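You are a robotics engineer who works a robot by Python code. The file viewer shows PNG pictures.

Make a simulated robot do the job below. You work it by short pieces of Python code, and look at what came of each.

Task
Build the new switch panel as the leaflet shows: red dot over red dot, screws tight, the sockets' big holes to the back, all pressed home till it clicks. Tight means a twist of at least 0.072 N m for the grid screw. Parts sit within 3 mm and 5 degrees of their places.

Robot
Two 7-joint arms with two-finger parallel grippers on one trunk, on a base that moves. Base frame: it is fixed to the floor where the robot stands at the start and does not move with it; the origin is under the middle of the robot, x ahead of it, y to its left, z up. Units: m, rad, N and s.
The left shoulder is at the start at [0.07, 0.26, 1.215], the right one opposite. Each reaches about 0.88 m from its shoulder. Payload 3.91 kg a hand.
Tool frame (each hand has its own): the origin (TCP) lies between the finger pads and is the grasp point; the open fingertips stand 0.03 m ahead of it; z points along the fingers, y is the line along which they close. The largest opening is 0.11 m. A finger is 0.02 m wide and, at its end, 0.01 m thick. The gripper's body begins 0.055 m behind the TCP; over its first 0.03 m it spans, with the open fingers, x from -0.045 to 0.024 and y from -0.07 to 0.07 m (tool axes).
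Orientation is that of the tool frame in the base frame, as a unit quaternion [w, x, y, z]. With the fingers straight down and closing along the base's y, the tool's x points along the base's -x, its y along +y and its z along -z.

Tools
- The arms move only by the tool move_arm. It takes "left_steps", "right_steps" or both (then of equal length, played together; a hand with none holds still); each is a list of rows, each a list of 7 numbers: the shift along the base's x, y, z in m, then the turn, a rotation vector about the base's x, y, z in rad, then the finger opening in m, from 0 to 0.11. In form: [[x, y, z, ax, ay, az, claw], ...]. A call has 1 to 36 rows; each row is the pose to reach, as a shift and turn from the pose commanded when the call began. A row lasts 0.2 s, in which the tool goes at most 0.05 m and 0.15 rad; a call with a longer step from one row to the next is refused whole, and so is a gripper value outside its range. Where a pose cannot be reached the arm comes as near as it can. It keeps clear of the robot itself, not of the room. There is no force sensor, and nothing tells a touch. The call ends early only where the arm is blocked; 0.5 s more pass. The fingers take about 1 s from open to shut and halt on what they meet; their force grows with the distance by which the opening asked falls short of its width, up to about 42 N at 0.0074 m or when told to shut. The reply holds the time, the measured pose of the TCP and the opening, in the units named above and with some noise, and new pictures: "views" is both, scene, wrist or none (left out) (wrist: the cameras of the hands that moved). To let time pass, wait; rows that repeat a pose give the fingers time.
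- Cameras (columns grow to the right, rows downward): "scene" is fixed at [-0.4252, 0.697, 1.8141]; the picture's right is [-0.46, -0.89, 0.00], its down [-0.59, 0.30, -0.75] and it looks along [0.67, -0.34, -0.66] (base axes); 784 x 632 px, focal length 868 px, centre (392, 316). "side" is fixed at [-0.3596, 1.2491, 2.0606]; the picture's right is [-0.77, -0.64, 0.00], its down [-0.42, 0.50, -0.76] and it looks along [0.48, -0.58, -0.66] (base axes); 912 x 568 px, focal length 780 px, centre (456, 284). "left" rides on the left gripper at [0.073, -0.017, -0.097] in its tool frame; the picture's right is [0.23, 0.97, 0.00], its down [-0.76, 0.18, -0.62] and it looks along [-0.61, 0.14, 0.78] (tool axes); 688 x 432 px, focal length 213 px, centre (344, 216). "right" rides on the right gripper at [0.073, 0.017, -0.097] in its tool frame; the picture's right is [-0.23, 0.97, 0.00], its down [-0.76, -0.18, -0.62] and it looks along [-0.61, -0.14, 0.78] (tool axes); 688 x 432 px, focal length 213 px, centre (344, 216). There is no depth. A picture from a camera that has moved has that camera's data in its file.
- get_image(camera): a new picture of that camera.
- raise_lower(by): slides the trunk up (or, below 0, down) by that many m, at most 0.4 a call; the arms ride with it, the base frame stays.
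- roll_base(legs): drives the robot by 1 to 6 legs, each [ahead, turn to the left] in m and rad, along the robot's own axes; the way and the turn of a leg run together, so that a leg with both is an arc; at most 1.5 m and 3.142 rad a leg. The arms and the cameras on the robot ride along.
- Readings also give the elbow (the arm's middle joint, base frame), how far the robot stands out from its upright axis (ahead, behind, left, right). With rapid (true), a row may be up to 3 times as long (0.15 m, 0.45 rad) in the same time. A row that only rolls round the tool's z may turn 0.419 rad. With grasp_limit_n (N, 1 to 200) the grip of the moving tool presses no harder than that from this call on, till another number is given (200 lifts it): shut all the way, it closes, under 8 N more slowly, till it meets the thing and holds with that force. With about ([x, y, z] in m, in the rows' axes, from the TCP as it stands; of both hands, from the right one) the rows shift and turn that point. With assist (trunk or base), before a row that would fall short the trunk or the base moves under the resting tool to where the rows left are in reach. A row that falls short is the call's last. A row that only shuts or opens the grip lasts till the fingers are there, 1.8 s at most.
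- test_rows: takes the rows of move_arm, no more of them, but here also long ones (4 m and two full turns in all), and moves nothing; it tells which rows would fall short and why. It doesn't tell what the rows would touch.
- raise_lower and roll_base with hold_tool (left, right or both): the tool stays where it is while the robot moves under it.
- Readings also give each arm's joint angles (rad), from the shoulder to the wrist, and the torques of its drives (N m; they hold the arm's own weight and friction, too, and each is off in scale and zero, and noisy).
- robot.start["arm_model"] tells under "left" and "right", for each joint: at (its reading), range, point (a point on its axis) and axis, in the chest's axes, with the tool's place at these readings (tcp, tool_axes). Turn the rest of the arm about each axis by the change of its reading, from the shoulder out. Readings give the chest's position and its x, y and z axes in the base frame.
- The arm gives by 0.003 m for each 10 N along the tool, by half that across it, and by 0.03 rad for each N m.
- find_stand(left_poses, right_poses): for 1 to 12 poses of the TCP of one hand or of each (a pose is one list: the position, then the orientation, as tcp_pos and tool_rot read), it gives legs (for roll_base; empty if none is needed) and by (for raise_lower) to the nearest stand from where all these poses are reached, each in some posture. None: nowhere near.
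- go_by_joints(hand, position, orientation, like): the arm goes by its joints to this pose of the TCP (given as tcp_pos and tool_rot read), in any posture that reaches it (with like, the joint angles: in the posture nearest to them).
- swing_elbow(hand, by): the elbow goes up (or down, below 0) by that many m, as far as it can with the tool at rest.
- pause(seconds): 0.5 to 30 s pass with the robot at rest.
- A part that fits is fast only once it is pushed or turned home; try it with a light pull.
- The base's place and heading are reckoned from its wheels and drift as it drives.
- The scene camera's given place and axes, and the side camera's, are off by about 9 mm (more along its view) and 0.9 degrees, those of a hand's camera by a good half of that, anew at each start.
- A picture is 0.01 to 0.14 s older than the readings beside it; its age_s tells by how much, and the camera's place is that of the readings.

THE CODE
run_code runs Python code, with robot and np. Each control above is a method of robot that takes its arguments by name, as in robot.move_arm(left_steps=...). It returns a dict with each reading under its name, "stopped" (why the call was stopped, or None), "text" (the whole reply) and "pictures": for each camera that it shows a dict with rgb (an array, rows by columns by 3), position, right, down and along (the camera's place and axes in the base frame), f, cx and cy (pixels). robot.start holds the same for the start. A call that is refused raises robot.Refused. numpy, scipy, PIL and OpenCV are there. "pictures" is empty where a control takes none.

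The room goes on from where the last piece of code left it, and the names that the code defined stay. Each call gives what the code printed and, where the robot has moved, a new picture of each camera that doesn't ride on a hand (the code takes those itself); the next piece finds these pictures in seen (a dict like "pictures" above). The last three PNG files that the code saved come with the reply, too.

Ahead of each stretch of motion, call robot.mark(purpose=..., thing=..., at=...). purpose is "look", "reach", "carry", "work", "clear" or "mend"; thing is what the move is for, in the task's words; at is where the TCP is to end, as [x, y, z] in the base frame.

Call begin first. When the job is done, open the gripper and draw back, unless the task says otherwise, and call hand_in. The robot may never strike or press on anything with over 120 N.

Request:
begin()

```text
The code runs in /workdir/runs/start0.
time: 0.0
left_tcp_pos: [0.416, 0.4178, 1.1341]
left_tool_rot: [-0.001, 0.0, 1.0, 0.0]
left_grip_width: 0.11
left_joint angles: [-0.346, 2.403, 0.339, 2.093, -1.014, 0.581, 2.557]
left_joint torques: [11.04, 10.21, 3.94, -3.22, 0.0, -0.04, -0.33]
left_elbow: [0.1913, 0.5061, 1.476]
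right_tcp_pos: [0.3171, 0.0139, 1.1794]
right_tool_rot: [0.0, 0.001, 1.0, -0.001]
right_grip_width: 0.1098
right_joint angles: [2.217, -0.002, -1.379, 2.058, -1.384, 0.648, -2.525]
right_joint torques: [15.93, 4.64, 6.08, -4.09, 0.01, 0.04, 0.0]
right_elbow: [0.3695, -0.2264, 1.449]
trunk travel left (down, up): [-0.725, 0.215]
robot x, y, heading: [-0.0009, 0.0058, -0.002]
stands out: [0.47, 0.284, 0.59, 0.323]
chest position: [-0.0, 0.0004, 1.2155]
chest axes: [[1.0, 0.0, -0.0001], [0.0, 1.0, -0.0002], [0.0001, 0.0002, 1.0]]
at 0 s; pictures: scene, side
```

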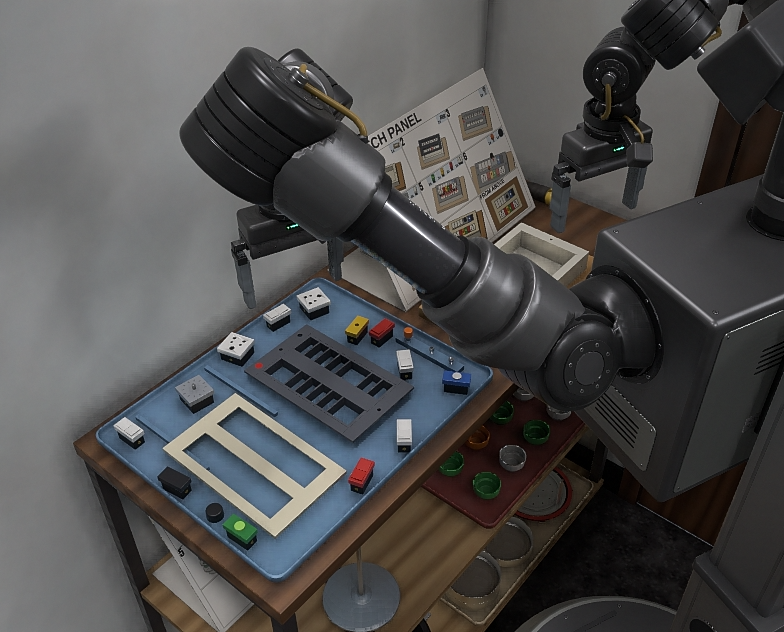

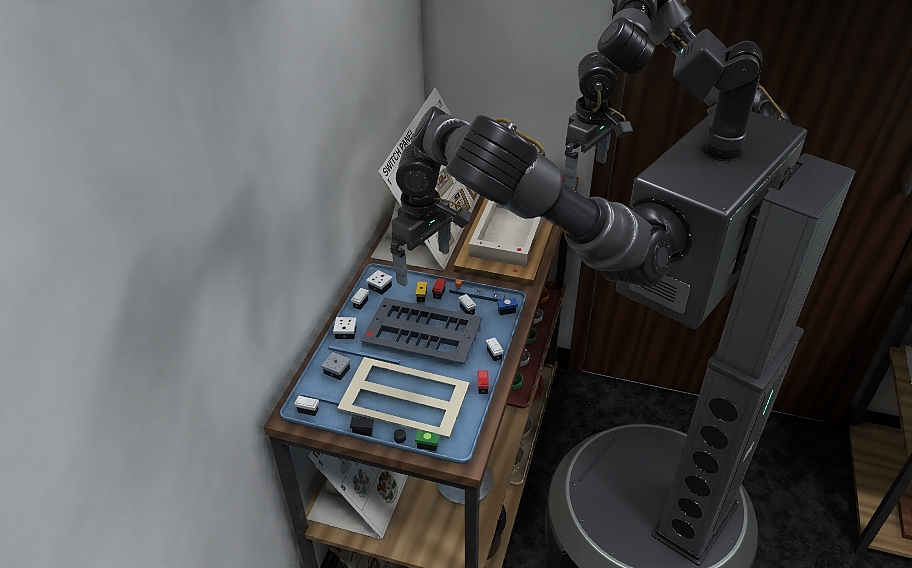

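```python
from PIL import Image
import cv2, os
print(robot.start.keys())
print(robot.start['arm_model'])
P={}
for c in ['scene','side','left','right']:
    r=robot.get_image(camera=c)
    p=r['pictures'][c]; P[c]=p
    print(c,{k:v for k,v in p.items() if k!='rgb'})
def save(name,img,scale=1,box=None):
    if isinstance(img,dict): img=img['rgb']
    im=Image.fromarray(np.asarray(img))
    if box: im=im.crop(box)
    if scale!=1: im=im.resize((int(im.width*scale),int(im.height*scale)),Image.LANCZOS)
    im.save(name)
save('l.png',P['left'],2);save('r.png',P['right'],2)
save('s.png',P['scene'],4,(340,50,600,310))
```

```text
dict_keys(['stopped', 'text', 'time', 'left_tcp_pos', 'left_tool_rot', 'left_grip_width', 'left_joint angles', 'left_joint torques', 'left_elbow', 'right_tcp_pos', 'right_tool_rot', 'right_grip_width', 'right_joint angles', 'right_joint torques', 'right_elbow', 'trunk travel left (down, up)', 'robot x, y, heading', 'stands out', 'chest position', 'chest axes', 'pictures', 'arm_model'])
{'left': {'at': [-0.34488, 2.40279, 0.33772, 2.09282, -1.01456, 0.58067, 2.55673], 'range': [[-1.15192, 2.96706], [-0.40143, 2.56563], [-2.56563, 2.56563], [0.03491, 2.51327], [-1.46608, 1.46608], [-2.00713, 2.00713], [-3.00197, 3.00197]], 'point': [[0.0698, 0.1876, 0.0001], [0.0698, 0.2599, 0.0001], [0.0982, 0.3363, 0.0791], [0.1942, 0.5071, 0.2601], [0.3807, 0.3942, 0.1747], [0.4162, 0.4177, 0.1099], [0.4162, 0.4177, 0.0549]], 'axis': [[0.0, -1.0, -0.0002], [0.9412, 0.0001, -0.3379], [-0.2498, -0.6733, -0.6959], [0.0972, 0.6976, -0.7099], [-0.6969, -0.4615, -0.5489], [-0.5521, 0.8338, 0.0], [-0.0003, -0.0002, 1.0]], 'slides': [False, False, False, False, False, False, False], 'tcp': [0.4163, 0.4177, -0.0801], 'tool_axes': [[-1.0, 0.0, -0.0003], [0.0, 1.0, 0.0002], [0.0003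, 0.0002, -1.0]]}, 'right': {'at': [2.21692, -0.00209, -1.37933, 2.05739, -1.3837, 0.64664, -2.52497], 'range': [[-1.15192, 2.96706], [-0.40143, 2.56563], [-2.56563, 2.56563], [0.03491, 2.51327], [-1.46608, 1.46608], [-2.00713, 2.00713], [-3.00197, 3.00197]], 'point': [[0.0698, -0.188, 0.0], [0.0698, -0.2604, 0.0], [0.1605, -0.2602, 0.0684], [0.3683, -0.2292, 0.2326], [0.2781, -0.0138, 0.2169], [0.3162, 0.0132, 0.155], [0.3162, 0.0133, 0.1]], 'axis': [[0.0, -1.0, -0.0002], [0.6022, 0.0002, -0.7983], [0.7983, 0.0019, 0.6022], [-0.5909, -0.1904, 0.7839], [0.6514, 0.4607, 0.6029], [-0.5775, 0.8164, 0.0001], [0.0003, 0.0003, -1.0]], 'slides': [False, False, False, False, False, False, False], 'tcp': [0.3163, 0.0133, -0.035], 'tool_axes': [[-1.0, 0.0009, -0.0003], [0.0009, 1.0, 0.0003], [0.0003, 0.0003, -1.0]]}}
scene {'position': array([-0.4252,  0.697 ,  1.8141]), 'right': array([-0.4553, -0.8903,  0.    ]), 'down': array([-0.59  ,  0.3017, -0.7489]), 'along': array([ 0.6668, -0.341 , -0.6627]), 'f': 868.2, 'cx': 392.0, 'cy': 316.0, 'age_s': 0.05}
side {'position': array([-0.3596,  1.2491,  2.0606]), 'right': array([-0.7687, -0.6396,  0.    ]), 'down': array([-0.4192,  0.5039, -0.7552]), 'along': array([ 0.483 , -0.5805, -0.6555]), 'f': 780.3, 'cx': 456.0, 'cy': 284.0, 'age_s': 0.019}
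left {'position': array([0.3446, 0.4015, 1.2321]), 'right': array([-2.276e-01,  9.738e-01,  9.000e-04]), 'down': array([0.7613, 0.1774, 0.6237]), 'along': array([ 0.6071,  0.1426, -0.7817]), 'f': 213.3, 'cx': 344.0, 'cy': 216.0, 'age_s': 0.026}
right {'position': array([0.2432, 0.0313, 1.277 ]), 'right': array([2.286e-01, 9.735e-01, 3.000e-04]), 'down': array([ 0.7611, -0.1789,  0.6235]), 'along': array([ 0.6071, -0.1423, -0.7819]), 'f': 213.3, 'cx': 344.0, 'cy': 216.0, 'age_s': 0.042}
at 0 s; pictures: l.png, r.png, s.png
```

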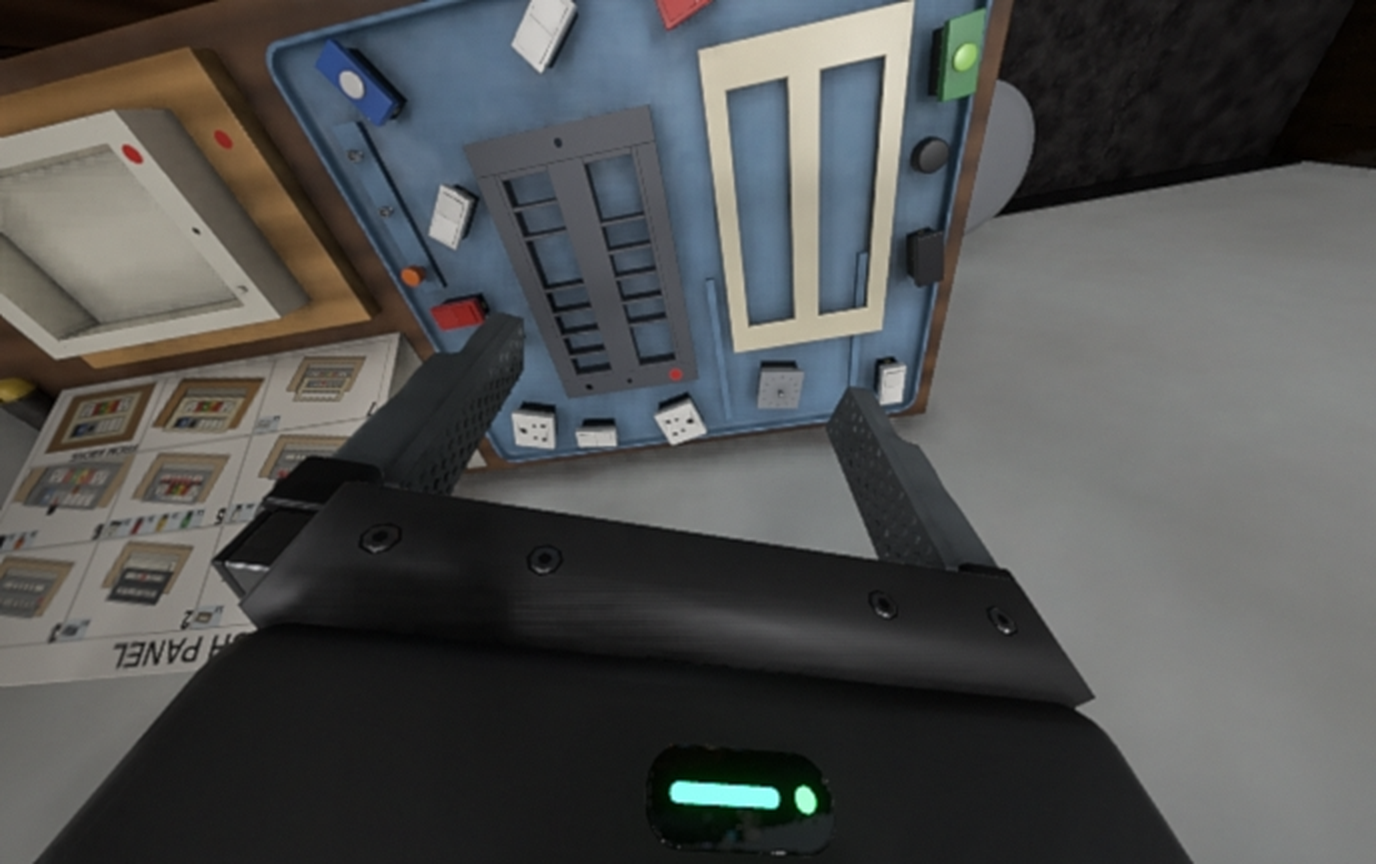

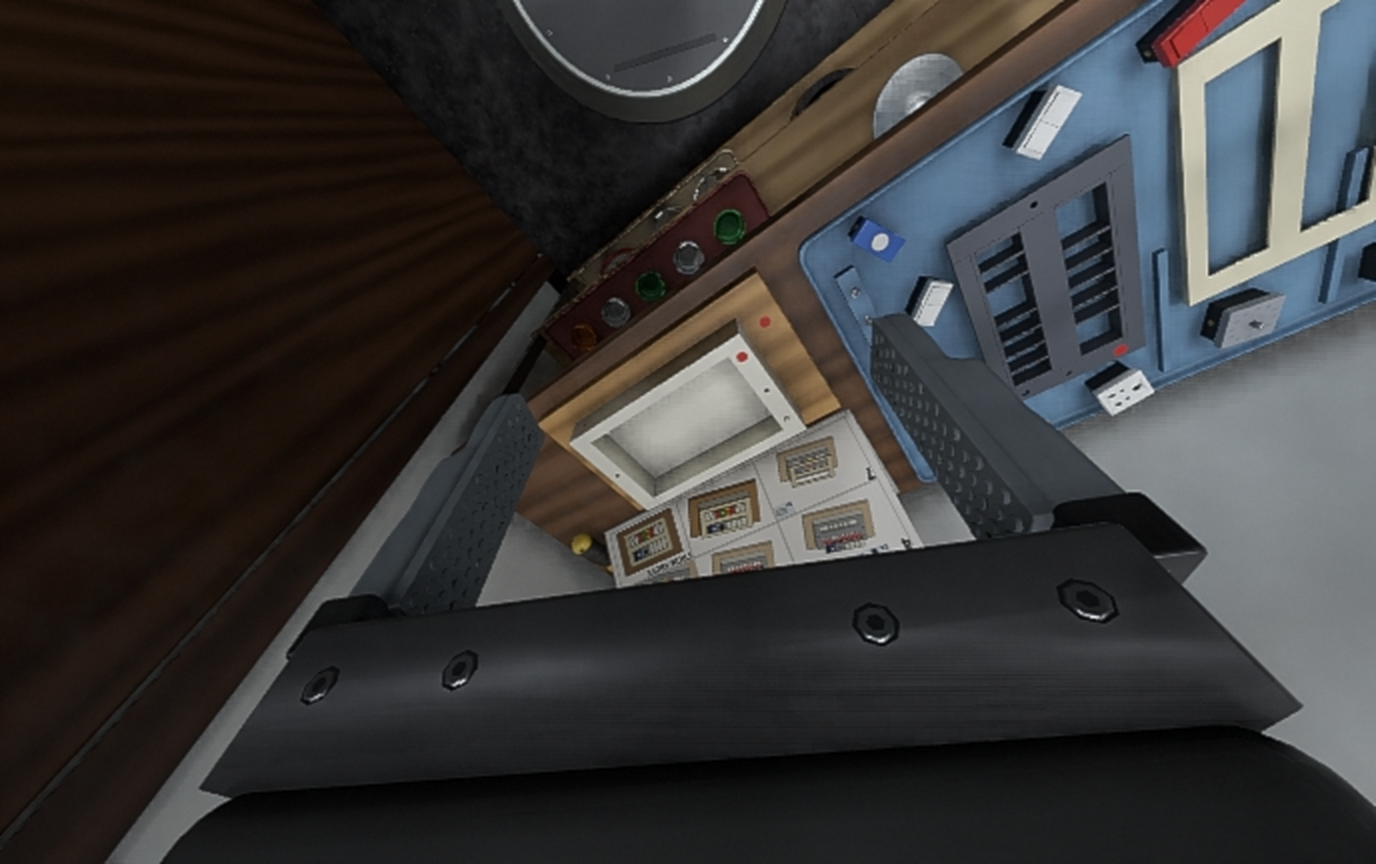

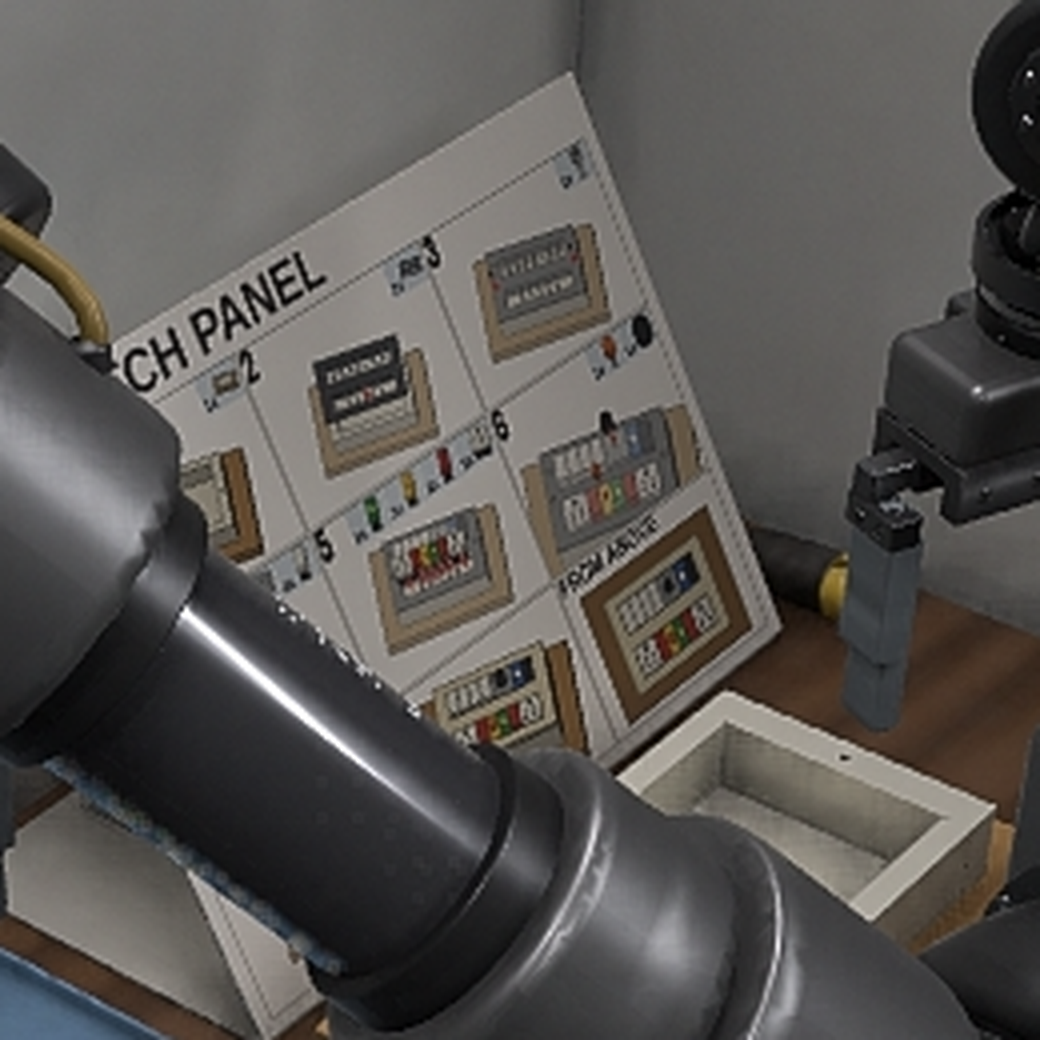

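```python
def grab(c,n=4):
    ps=[robot.get_image(camera=c)['pictures'][c] for i in range(n)]
    p=dict(ps[-1]); p['rgb']=np.clip(np.mean([q['rgb'].astype(float) for q in ps],0)+.5,0,255).astype(np.uint8)
    for k in ['position','right','down','along']:
        p[k]=np.mean([q[k] for q in ps],0)
    return p
P0={c:grab(c,6) for c in ['scene','side','left','right']}
save('s.png',P0['scene'],3.2,(70,260,520,600))
save('d.png',P0['side'],4,(260,170,580,480))
save('l.png',Image.fromarray(P0['left']['rgb']).crop((0,150,220,350)).rotate(180),6)
```

```text
at 0 s; pictures: s.png, d.png, l.png
```

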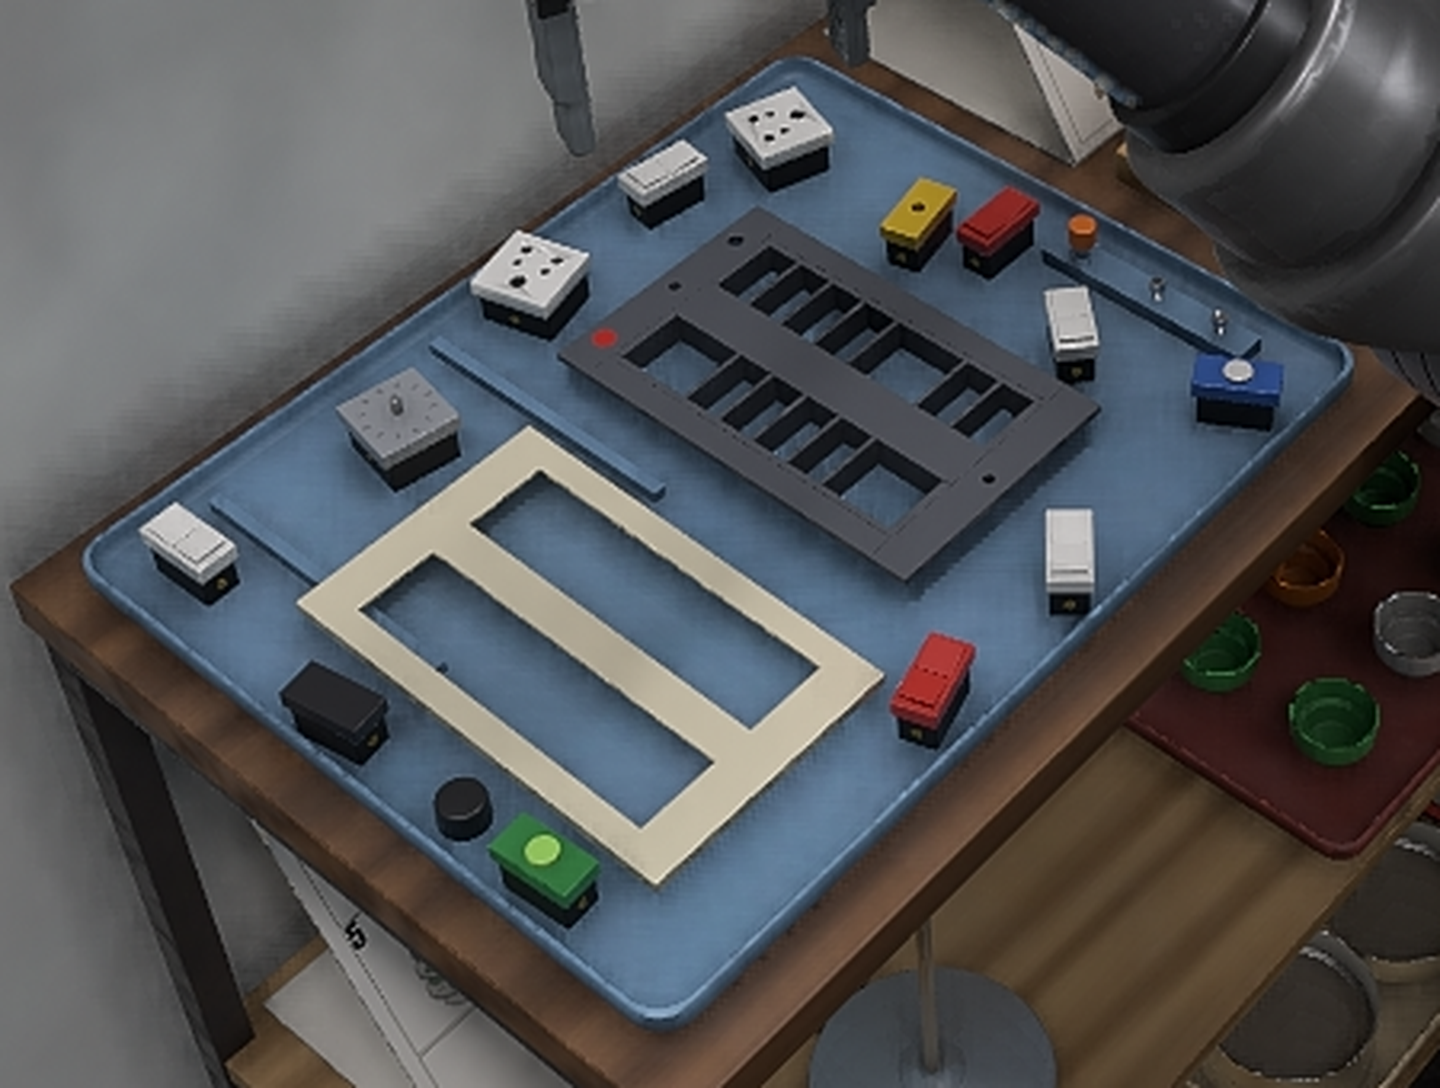

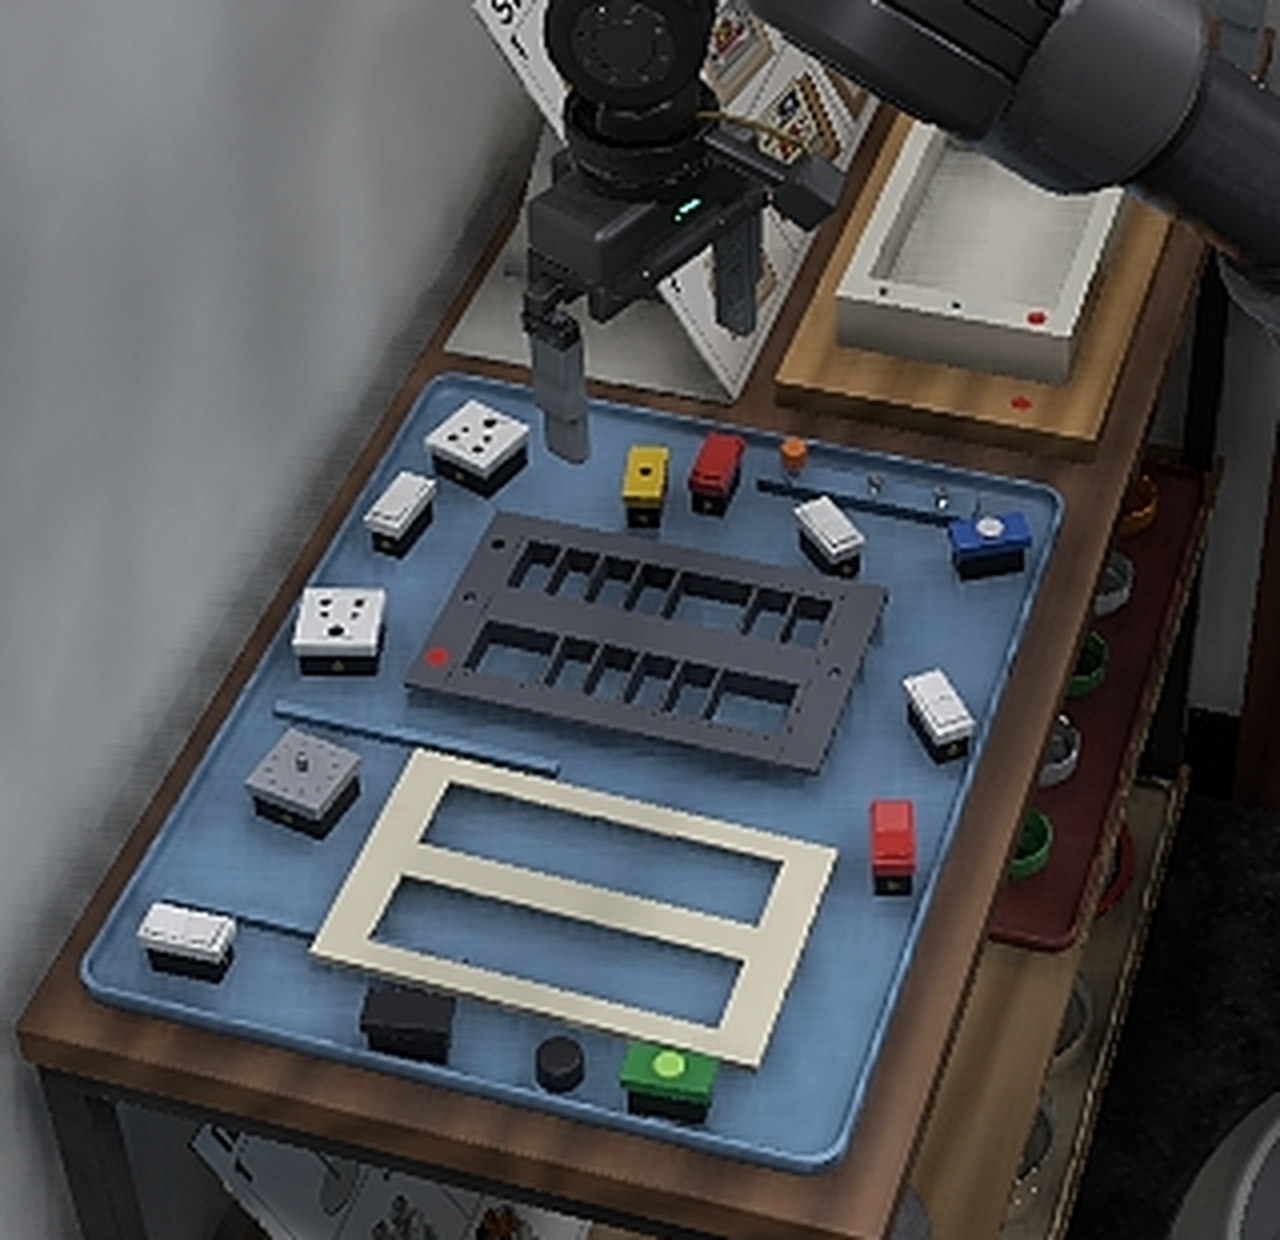

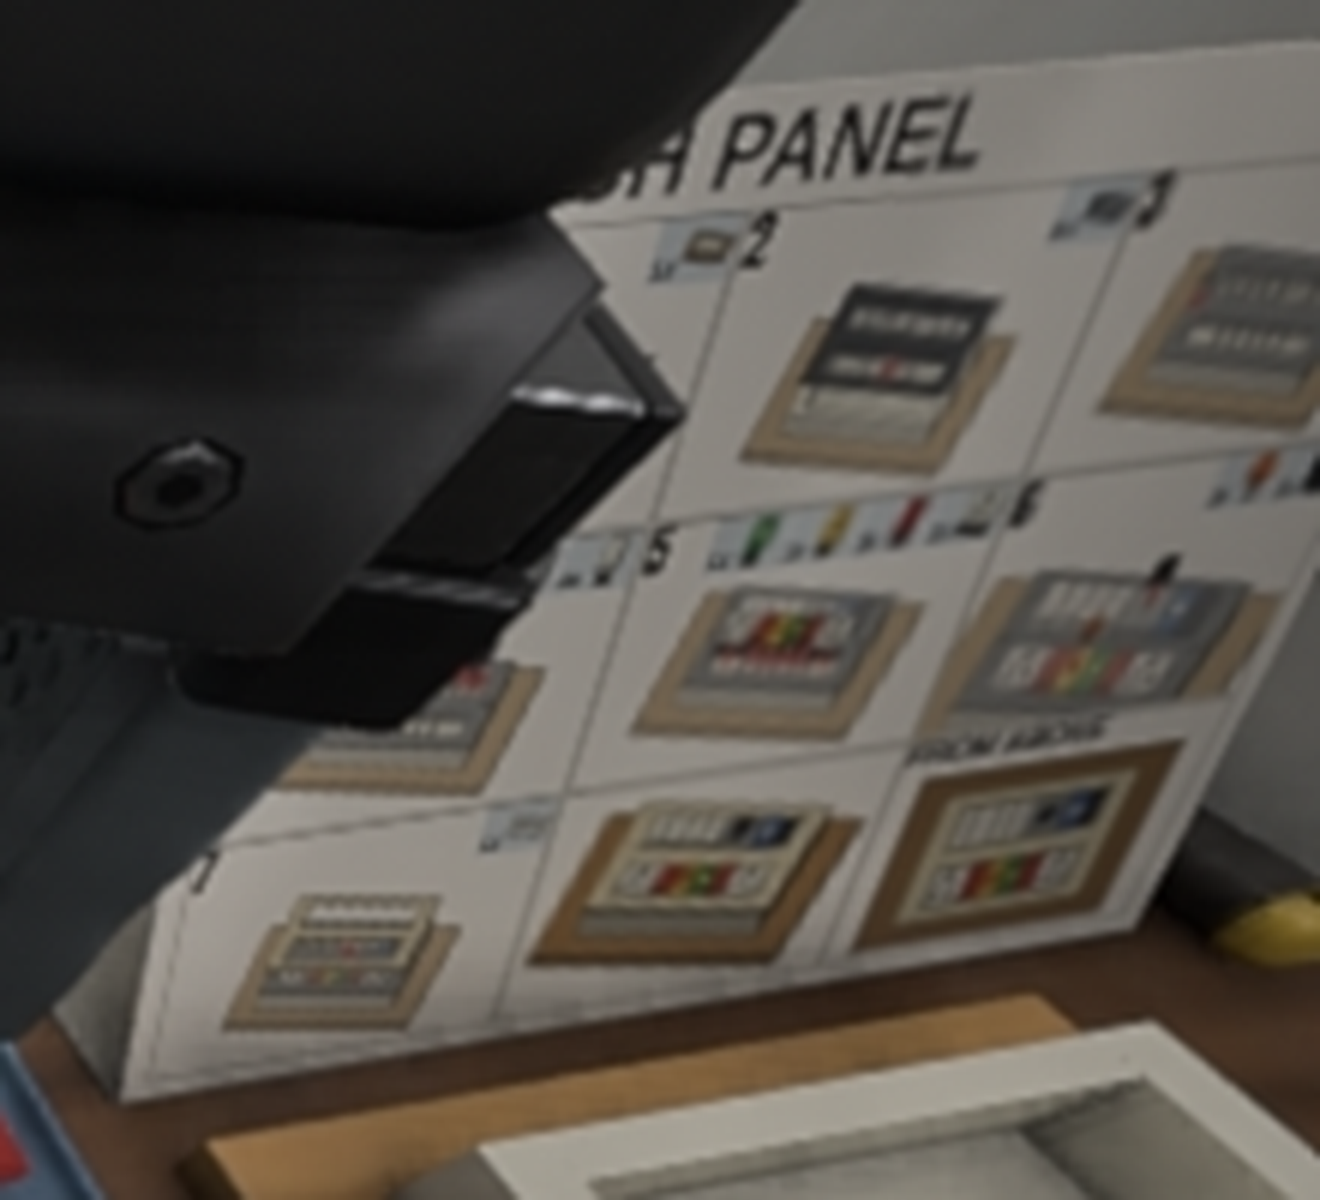

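```python
from scipy.spatial.transform import Rotation as Rot
np.set_printoptions(precision=4,suppress=True,linewidth=160)
def ray(p,uv):
    d=np.array(p['along'])+np.array(p['right'])*(uv[0]-p['cx'])/p['f']+np.array(p['down'])*(uv[1]-p['cy'])/p['f']
    return np.array(p['position']),d/np.linalg.norm(d)
def onz(p,uv,z):
    o,d=ray(p,uv); return o+d*(z-o[2])/d[2]
def proj(p,X):
    X=np.asarray(X,float)-p['position']
    z=X@p['along']
    return np.stack([p['cx']+p['f']*(X@p['right'])/z,p['cy']+p['f']*(X@p['down'])/z],-1)
def tri(obs):
    A=np.zeros((3,3));b=np.zeros(3)
    for p,uv in obs:
        o,d=ray(p,uv);M=np.eye(3)-np.outer(d,d);A+=M;b+=M@o
    X=np.linalg.solve(A,b)
    return X,[np.round(proj(p,X)-uv,1) for p,uv in obs]
S,D,L,R=[P0[c] for c in ['scene','side','left','right']]
s=lambda u,v:(S,(70+u/3.2,260+v/3.2))
d=lambda u,v:(D,(260+u/4,170+v/4))
l=lambda u,v:(L,(u/2,v/2))
r_=lambda u,v:(R,(u/2,v/2))
print('grid dot',tri([s(604,338),d(437,657),l(675,375),r_(1120,351)]))
print('box dot',tri([d(1037,318),l(133,154),r_(742,357)]))
print('board dot',tri([d(1021,404),l(223,139),r_(765,322)]))
print('grid hole near',tri([s(988,479),d(835,672),l(558,143),r_(1034,205)]))
print('grid hole far',tri([s(674,287),d(469,597),l(629,381),r_(1070,373)]))
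print('blue btn',tri([s(1238,371),d(990,527),l(351,84),r_(880,242)]))
print('green btn',tri([s(543,850),d(669,1064),l(965,57)]))
print('box hole L',tri([d(956,305),l(197,231),r_(767,390)]))
print('box hole R',tri([(S,(340+844/4,50+758/4)),r_(618,476)]))
print('leaf TR',tri([(S,(340+570/4,50+72/4)),(D,(436,88))]))
print('leaf BR',tri([(S,(340+780/4,50+630/4)),l(62,390),r_(605,533)]))
print('leaf BL',tri([s(1074,165),d(735,400),l(400,334),r_(848,410)]))
print('table corner',tri([s(12,588),d(20,1025),l(925,413)]))
```

```text
grid dot (array([0.5614, 0.4382, 0.8527]), [array([ -4.1, -12.1]), array([0.2, 3.5]), array([-0.4, -3.5]), array([-1.9, -3. ])])
box dot (array([0.4602, 0.0361, 0.8942]), [array([-2.3,  3.5]), array([-11.6,  -2.7]), array([-0.2,  0.7])])
board dot (array([0.4467, 0.067 , 0.8559]), [array([-2.2,  3. ]), array([-9.1, -3.1]), array([0.2, 0.6])])
grid hole near (array([0.3881, 0.3106, 0.8498]), [array([ -4.1, -10.5]), array([-1. ,  4.8]), array([-2.5, -6.8]), array([-2.9, -1.5])])
grid hole far (array([0.5795, 0.3936, 0.8532]), [array([ -4. , -11.9]), array([0.5, 3.8]), array([-0.5, -3.2]), array([-1.7, -2.7])])
blue btn (array([0.3861, 0.1745, 0.8597]), [array([-3.3, -9.6]), array([-1.2,  5.5]), array([-4.9, -7. ]), array([-2.6, -1.1])])
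green btn (array([0.2785, 0.5693, 0.8549]), [array([-4. , -9.6]), array([-0.4,  5. ]), array([-2.1, -8.3])])
box hole L (array([0.5052, 0.0564, 0.8945]), [array([-2.2,  3.2]), array([-9.3, -1.6]), array([0. , 0.6])])
box hole R (array([ 0.6088, -0.1566,  0.8569]), [array([-3.5, -4.6]), array([-1.8, -3.5])])
leaf TR (array([ 0.9005, -0.1812,  1.0766]), [array([ 2.1, -8.9]), array([-0.1,  6.6])])
leaf BR (array([ 0.7658, -0.2357,  0.8159]), [array([-2. , -7.3]), array([ 1.1, -1.6]), array([-0.4, -3.4])])
leaf BL (array([0.5926, 0.1557, 0.8308]), [array([ -3. , -11.3]), array([-1.1,  5.2]), array([-3.2, -3.2]), array([-1.2, -2.6])])
table corner (array([0.5603, 0.7358, 0.8206]), [array([ -3.9, -11.6]), array([0.9, 4.3]), array([-0.8, -4.6])])
at 0 s; pictures: none, as the robot has not moved
```

```python
def tile(ims,name,cols=2):
    ims=[im if isinstance(im,Image.Image) else Image.fromarray(im) for im in ims]
    w=max(i.width for i in ims);h=max(i.height for i in ims)
    rows=(len(ims)+cols-1)//cols
    T=Image.new('RGB',(w*cols,h*rows))
    for k,i in enumerate(ims):T.paste(i,((k%cols)*w,(k//cols)*h))
    T.save(name)
def crop(p,c,hw,hh=None,sc=8):
    hh=hh or hw
    im=Image.fromarray(p['rgb']).crop((int(c[0]-hw),int(c[1]-hh),int(c[0]+hw),int(c[1]+hh)))
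    return im.resize((im.width*sc,im.height*sc),Image.BICUBIC)
tile([crop(S,(430,350),40,30),crop(D,(478,292),40,30),crop(L,(195,105),40,30),crop(R,(300,272),40,30)],'a.png')
tile([crop(S,(190,470),80,60,4),crop(D,(370,410),80,60,4),crop(L,(410,140),80,60,4),crop(R,(630,130),80,60,4)],'b.png')
def rectify(p,quad,W=1290,H=960):
    M=cv2.getPerspectiveTransform(np.float32(quad),np.float32([[0,0],[W,0],[W,H],[0,H]]))
    return cv2.warpPerspective(p['rgb'],M,(W,H),flags=cv2.INTER_CUBIC)
save('c.png',R,5,(270,190,480,310))
```

```text
at 0 s; pictures: a.png, b.png, c.png
```

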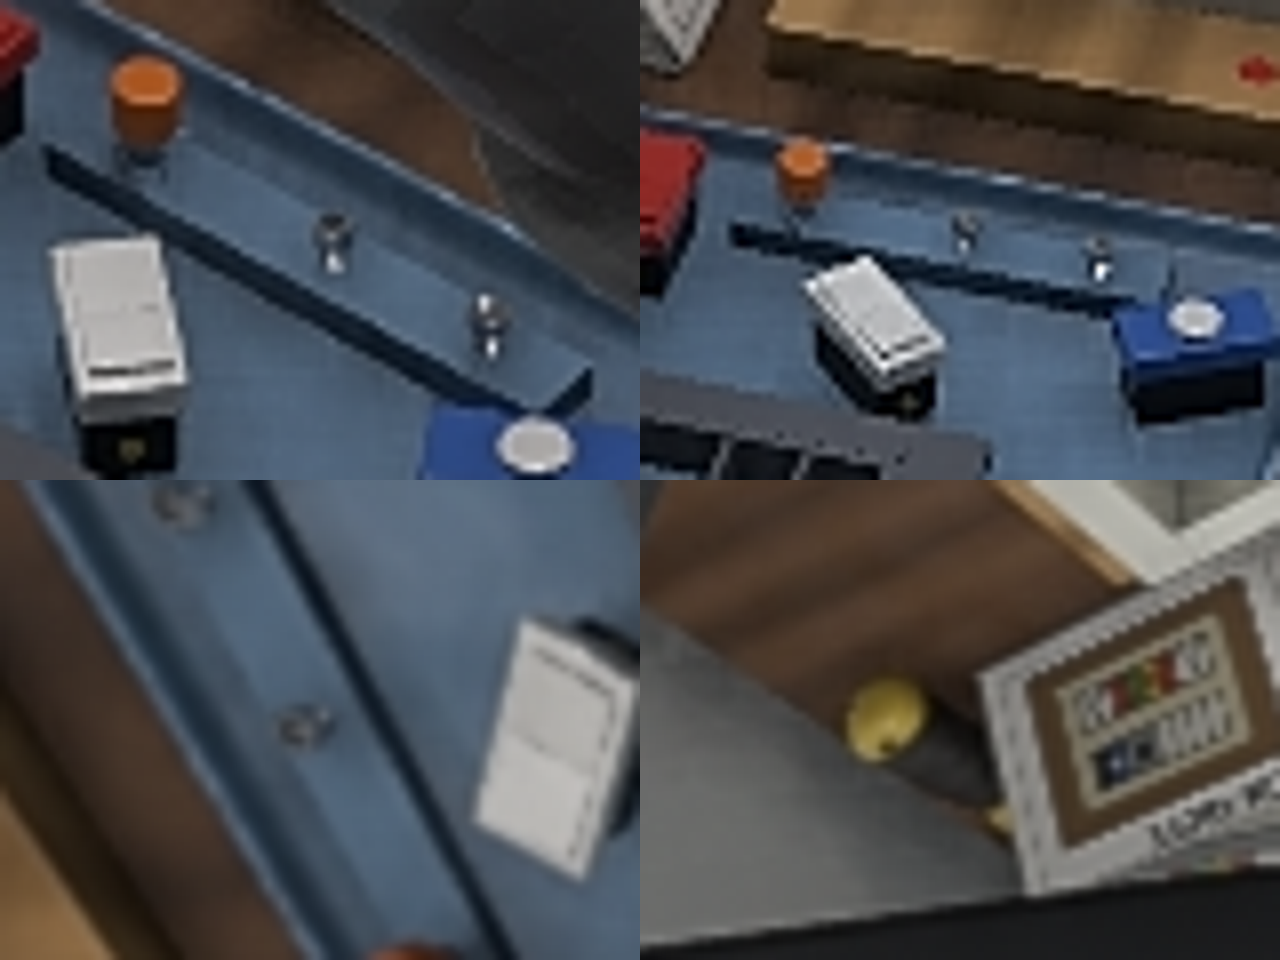

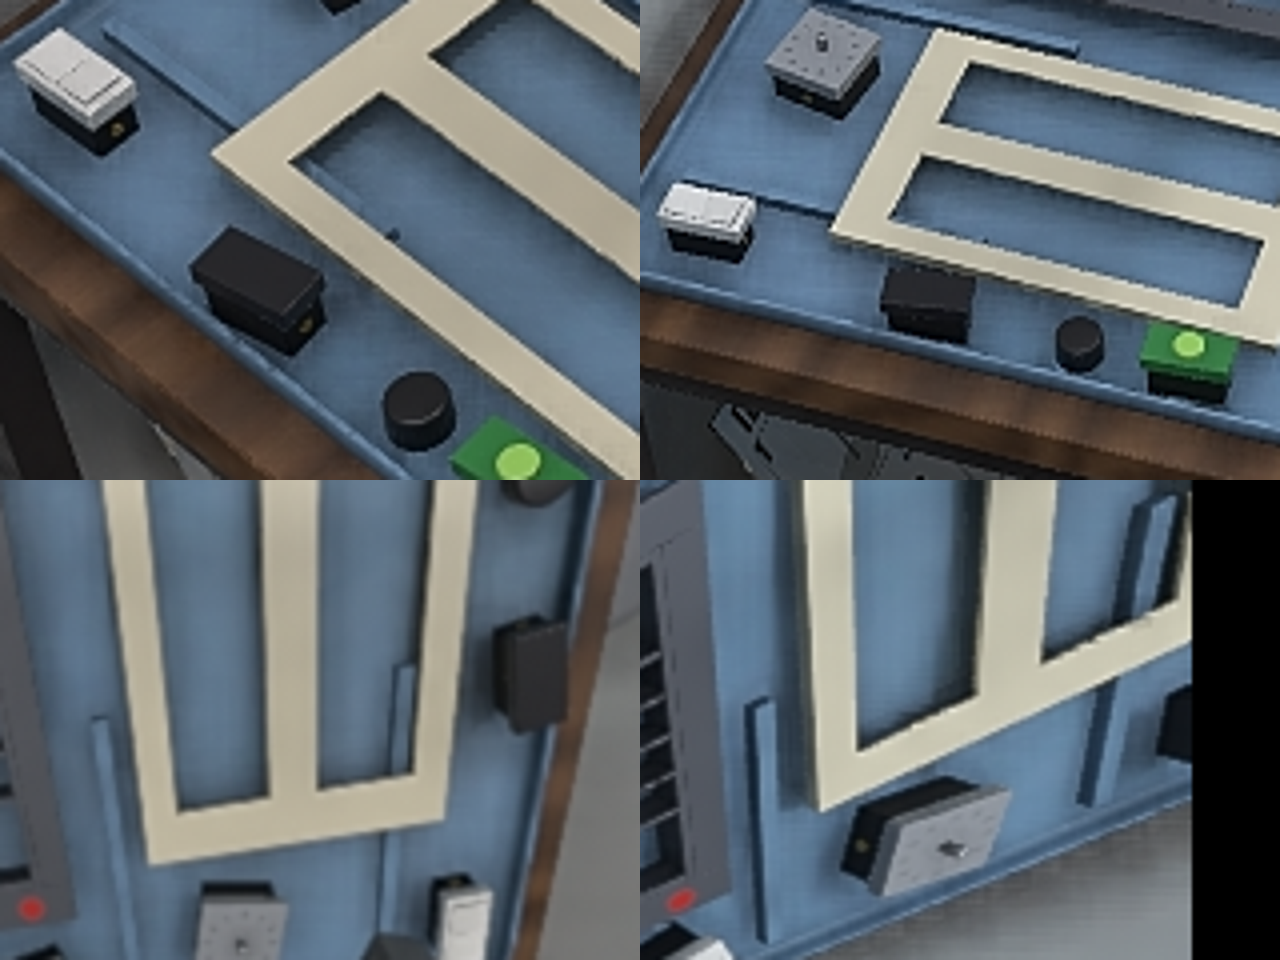

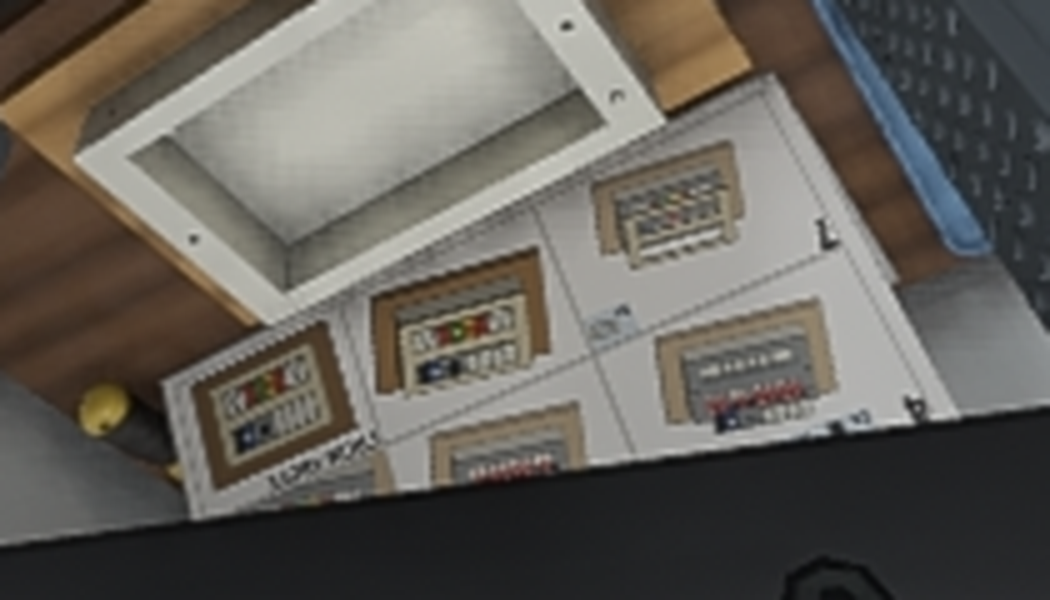

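```python
rs=[robot.get_image(camera='left') for i in range(12)]
print(rs[0].keys()); print(rs[0]['text'])
print(np.array([r['pictures']['left']['position'] for r in rs]).std(0))
print(np.array([r['pictures']['left']['along'] for r in rs]).std(0))
ims=np.array([r['pictures']['left']['rgb'] for r in rs]).astype(float)
print(ims.std(0).mean(), np.abs(ims[0]-ims[1]).mean())
for k in rs[0]:
    if k not in('pictures','text','stopped'):
        try: print(k,np.array([r[k] for r in rs]).mean(0),np.array([r[k] for r in rs]).std(0))
        except Exception as e: print(k,e)
print([m for m in dir(robot) if not m.startswith('_')])
```

```text
dict_keys(['stopped', 'text', 'taken', 'pictures'])
taken
[0. 0. 0.]
[0. 0. 0.]
3.0499452443239865 4.138129620657479
taken the resolved dtypes are not compatible with add.reduce. Resolved (dtype('<U1'), dtype('<U1'), dtype('<U2'))
['Refused', 'start']
at 0 s; pictures: none, as the robot has not moved
```

```python
from scipy.optimize import least_squares
AM=robot.start['arm_model']
def q2R(q): return Rot.from_quat([q[1],q[2],q[3],q[0]]).as_matrix()
def R2q(Rm):
    q=Rot.from_matrix(Rm).as_quat(); return [q[3],q[0],q[1],q[2]]
def rv(v): return Rot.from_rotvec(v).as_matrix()
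def Rz(a): return rv([0,0,np.radians(a)])
RD=np.diag([-1.,1,-1])
CHEST=np.array([0,0,1.215])
def fk(h,q,allp=False):
    m=AM[h]; Rc=np.eye(3); tc=np.zeros(3); pts=[]
    for i in range(7):
        a=np.array(m['axis'][i]);a/=np.linalg.norm(a);p=np.array(m['point'][i])
        pts.append(Rc@p+tc+CHEST)
        Ri=rv(a*(q[i]-m['at'][i])); ti=p-Ri@p
        tc=Rc@ti+tc; Rc=Rc@Ri
    T=Rc@np.array(m['tcp'])+tc+CHEST; Rt=Rc@np.array(m['tool_axes']).T
    return (T,Rt,pts) if allp else (T,Rt)
def ik(h,pos,Rm,q0,w=0.02):
    rg=np.array(AM[h]['range']); q0=np.clip(q0,rg[:,0]+.021,rg[:,1]-.021)
    def f(q):
        T,Rt=fk(h,q); return np.r_[(T-pos)*10,Rot.from_matrix(Rt@Rm.T).as_rotvec()*2,w*(q-q0)]
    r=least_squares(f,q0,bounds=(rg[:,0]+.02,rg[:,1]-.02))
    return r.x,np.linalg.norm(r.fun[:3])/10,np.linalg.norm(r.fun[3:6])/2
CMD={'left':[np.array([0.4163,0.4177,1.135]),RD.copy(),0.11],'right':[np.array([0.3163,0.0133,1.180]),RD.copy(),0.11]}
CAMN={}
for h in ['left','right']:
    sg=1 if h=='left' else -1
    p=P0[h]
    Rw=np.array([p['right'],p['down'],p['along']]).T
    Rt=q2R(robot.start[h+'_tool_rot'])
    CAMN[h]=(Rt.T@(p['position']-np.array(robot.start[h+'_tcp_pos'])),Rt.T@Rw)
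    print(h,CAMN[h])
for i in range(3):
    r=robot.pause(seconds=0.5); p=robot.get_image(camera='left')['pictures']['left']
    print(r['left_tcp_pos'],r['left_tool_rot'],p['position'],p['along'],fk('left',r['left_joint angles'])[0],r['chest position'],r['left_joint torques'])
print(r['text'])
```

```text
left (array([ 0.0716, -0.0163, -0.0979]), array([[ 0.2276, -0.7601, -0.6087],
       [ 0.9738,  0.1774,  0.1426],
       [-0.0004, -0.6252,  0.7805]]))
right (array([ 0.0739,  0.0171, -0.0976]), array([[-0.2267, -0.7615, -0.6074],
       [ 0.974 , -0.1786, -0.1395],
       [-0.0022, -0.6231,  0.7822]]))
[0.416, 0.4178, 1.1341] [-0.001, 0.0, 1.0, 0.0] [0.3446 0.4015 1.2321] [ 0.6071  0.1424 -0.7817] [0.4164 0.4172 1.1348] [-0.0, 0.0004, 1.2155] [11.28, 9.86, 4.2, -3.27, -0.07, -0.09, -0.34]
[0.416, 0.4178, 1.1341] [-0.001, 0.0, 1.0, 0.0] [0.3446 0.4015 1.2321] [ 0.6071  0.1426 -0.7817] [0.4164 0.4172 1.1348] [-0.0, 0.0004, 1.2155] [11.26, 10.06, 3.58, -2.8, -0.04, -0.04, -0.36]
[0.416, 0.4178, 1.1342] [-0.001, 0.0, 1.0, 0.0] [0.3446 0.4015 1.2321] [ 0.6071  0.1426 -0.7817] [0.4164 0.4172 1.1348] [-0.0, 0.0004, 1.2155] [11.17, 9.65, 4.03, -3.0, 0.02, -0.05, -0.38]
time: 1.5
left_tcp_pos: [0.416, 0.4178, 1.1342]
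left_tool_rot: [-0.001, 0.0, 1.0, 0.0]
left_grip_width: 0.11
left_joint angles: [-0.346, 2.403, 0.339, 2.093, -1.014, 0.581, 2.557]
left_joint torques: [11.17, 9.65, 4.03, -3.0, 0.02, -0.05, -0.38]
left_elbow: [0.1913, 0.5061, 1.476]
right_tcp_pos: [0.3171, 0.0139, 1.1794]
right_tool_rot: [0.0, 0.001, 1.0, -0.001]
right_grip_width: 0.1098
right_joint angles: [2.217, -0.002, -1.379, 2.058, -1.384, 0.648, -2.525]
right_joint torques: [15.93, 5.12, 5.97, -4.23, 0.04, 0.01, -0.05]
right_elbow: [0.3688, -0.2255, 1.4468]
trunk travel left (down, up): [-0.725, 0.215]
robot x, y, heading: [-0.0009, 0.0058, -0.002]
stands out: [0.47, 0.284, 0.59, 0.323]
chest position: [-0.0, 0.0004, 1.2155]
chest axes: [[1.0, 0.0, -0.0001], [0.0, 1.0, -0.0002], [0.0001, 0.0002, 1.0]]
at 2 s; pictures: scene, side
```

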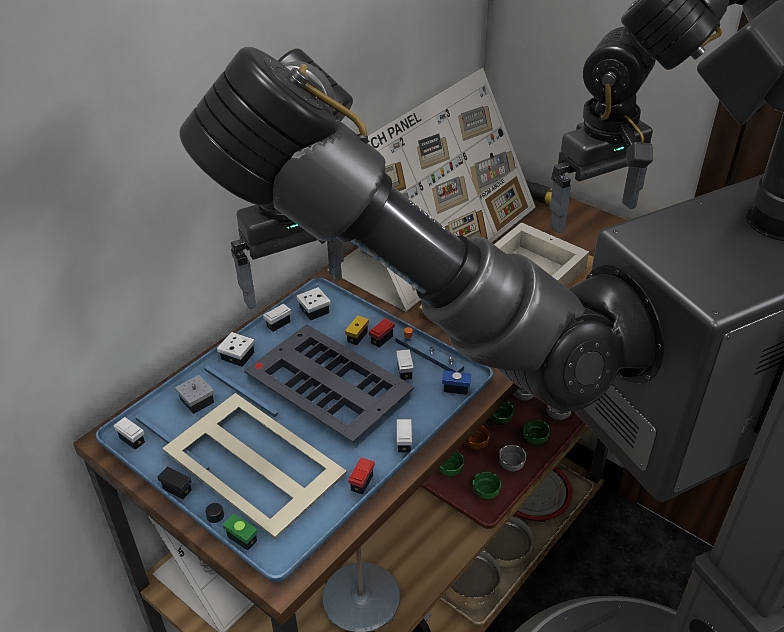

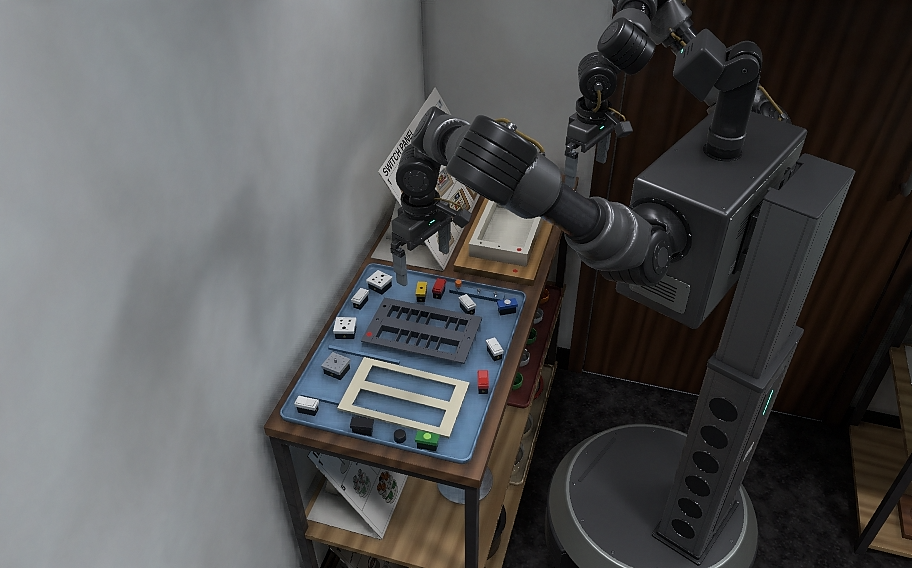

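```python
def camnom(h):
    sg=1 if h=='left' else -1
    a=np.radians(13.17)*sg
    t=np.array([0.075*np.cos(a),-0.075*np.sin(a),-0.097])
    right=np.array([np.sin(a),np.cos(a),0]); e=np.array([-np.cos(a),np.sin(a),0])
    b=np.radians(38.58)
    along=e*np.sin(b)+np.array([0,0,np.cos(b)]); down=np.cross(along,right)
    return t,np.array([right,down,along]).T
print(camnom('left'),camnom('right'))
def simcam(h,pos,Rm):
    t,Rc=camnom(h); Rw=Rm@Rc
    return dict(position=pos+Rm@t,right=Rw[:,0],down=Rw[:,1],along=Rw[:,2],f=213.3,cx=344,cy=216)
def mkrows(h,wps,vmax=0.035,wmax=0.12,minrows=1,ease=True):
    """wps: list of (pos,R,grip); rows relative to CMD"""
    p0,R0,g0=CMD[h]; rows=[]; pa,Ra,ga=p0,R0,g0
    for w in wps:
        pb,Rb,gb=np.array(w[0],float),w[1],w[2]
        v=w[3] if len(w)>3 else vmax
        dr=Rot.from_matrix(Rb@Ra.T).as_rotvec()
        n=int(max(minrows,np.ceil(np.linalg.norm(pb-pa)/v-1e-6),np.ceil(np.linalg.norm(dr)/wmax-1e-6)))
        for i in range(1,n+1):
            t=i/n; p=pa+(pb-pa)*t; Rm=rv(dr*t)@Ra
            rows.append(list(p-p0)+list(Rot.from_matrix(Rm@R0.T).as_rotvec())+[float(ga+(gb-ga)*t)])
        pa,Ra,ga=pb,Rb,gb
    return [[float(x) for x in r] for r in rows]
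BL=np.array([0.593,0.156,0.82]);BR=np.array([0.766,-0.236,0.82]);UP=np.array([0.134,0.055,0.257])
ims=[]
cands=[]
for (fu,dist,tilt,yaw) in [(0.5,0.22,47,0),(0.62,0.20,45,0),(0.62,0.24,42,0),(0.66,0.20,42,8)]:
    c=BL+(BR-BL)*fu+UP*0.45; nrm=np.cross(BR-BL,UP);nrm/=np.linalg.norm(nrm)
    cp=c+nrm*dist
    Rm=Rz(23.5+yaw)@rv([0,-np.radians(90-tilt),0])@RD@rv([0,0,np.radians(-13.17)])
    pos=cp-Rm@camnom('right')[0]
    cam=simcam('right',pos,Rm); im=R['rgb'].copy()
    for a in np.linspace(0,1,4):
        for A,B in [(BL+(BR-BL)*a,BL+(BR-BL)*a+UP*.87),(BL+UP*.87*a,BR+UP*.87*a)]:
            cv2.line(im,tuple(proj(cam,A).astype(int)),tuple(proj(cam,B).astype(int)),(255,255,0),1)
    ims.append(im); cands.append((pos,Rm))
    print(pos,Rm[:,2],'tip clearance',min((pos+Rm@np.array([0,y,0.03])-BL)@nrm for y in(-.065,.065)),ik('right',pos,Rm,np.array(AM['right']['at'])))
    print(robot.test_rows(right_steps=mkrows('right',[(pos,Rm,0.11)]))['text'])
tile(ims,'a.png')
```

```text
(array([ 0.073 , -0.0171, -0.097 ]), array([[ 0.2278, -0.7612, -0.6072],
       [ 0.9737,  0.1781,  0.1421],
       [ 0.    , -0.6236,  0.7817]])) (array([ 0.073 ,  0.0171, -0.097 ]), array([[-0.2278, -0.7612, -0.6072],
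       [ 0.9737, -0.1781, -0.1421],
       [ 0.    , -0.6236,  0.7817]]))
[ 0.6754 -0.0444  1.0238] [ 0.6254  0.2719 -0.7314] tip clearance 0.07209052809241108 (array([ 2.1637, -0.2595, -2.5456,  1.7846, -0.7024, -0.5058, -2.982 ]), np.float64(0.043100696279777785), np.float64(0.4095603321769644))
right hand would fall short: row 7, 8, 9, 10, 11, 12 (row 7: joint 3, 7 at its end (1 is at the shoulder); short by 0.008 m and 0.017 rad; another posture of the arm reaches the last pose; with assist the robot looks for a place from which the rows are in reach)
[ 0.7127 -0.0841  1.0183] [ 0.6485  0.282  -0.7071] tip clearance 0.053828047244417275 (array([ 2.0877, -0.1878, -2.5456,  1.7386, -0.7804, -0.6005, -2.982 ]), np.float64(0.05381773413805875), np.float64(0.4972698355806083))
right hand would fall short: row 7, 8, 9, 10, 11, 12, 13 (row 7: joint 3, 7 at its end (1 is at the shoulder); short by 0.013 m and 0.035 rad; another posture of the arm reaches the last pose; with assist the robot looks for a place from which the rows are in reach)
[ 0.6814 -0.098   1.0443] [ 0.6815  0.2963 -0.6691] tip clearance 0.0967682083574189 (array([ 2.163 , -0.1569, -2.5456,  1.8848, -0.7872, -0.6798, -2.982 ]), np.float64(0.04524279437391389), np.float64(0.4346836538092451))
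right hand would fall short: row 7, 8, 9, 10, 11, 12 (row 7: joint 3, 7 at its end (1 is at the shoulder); short by 0.024 m and 0.052 rad; another posture of the arm reaches the last pose; with assist the robot looks for a place from which the rows are in reach)
[ 0.7123 -0.0844  1.0247] [ 0.6336  0.3883 -0.6691] tip clearance 0.05029865302198339 (array([ 2.0842, -0.1928, -2.5456,  1.8017, -0.8173, -0.7425, -2.982 ]), np.float64(0.06210277039402612), np.float64(0.5753267312727569))
right hand would fall short: row 7, 8, 9, 10, 11, 12, 13 (row 7: joint 3, 7 at its end (1 is at the shoulder); short by 0.034 m and 0.087 rad; another posture of the arm reaches the last pose; with assist the robot looks for a place from which the rows are in reach)
at 2 s; pictures: scene, side, a.png
```

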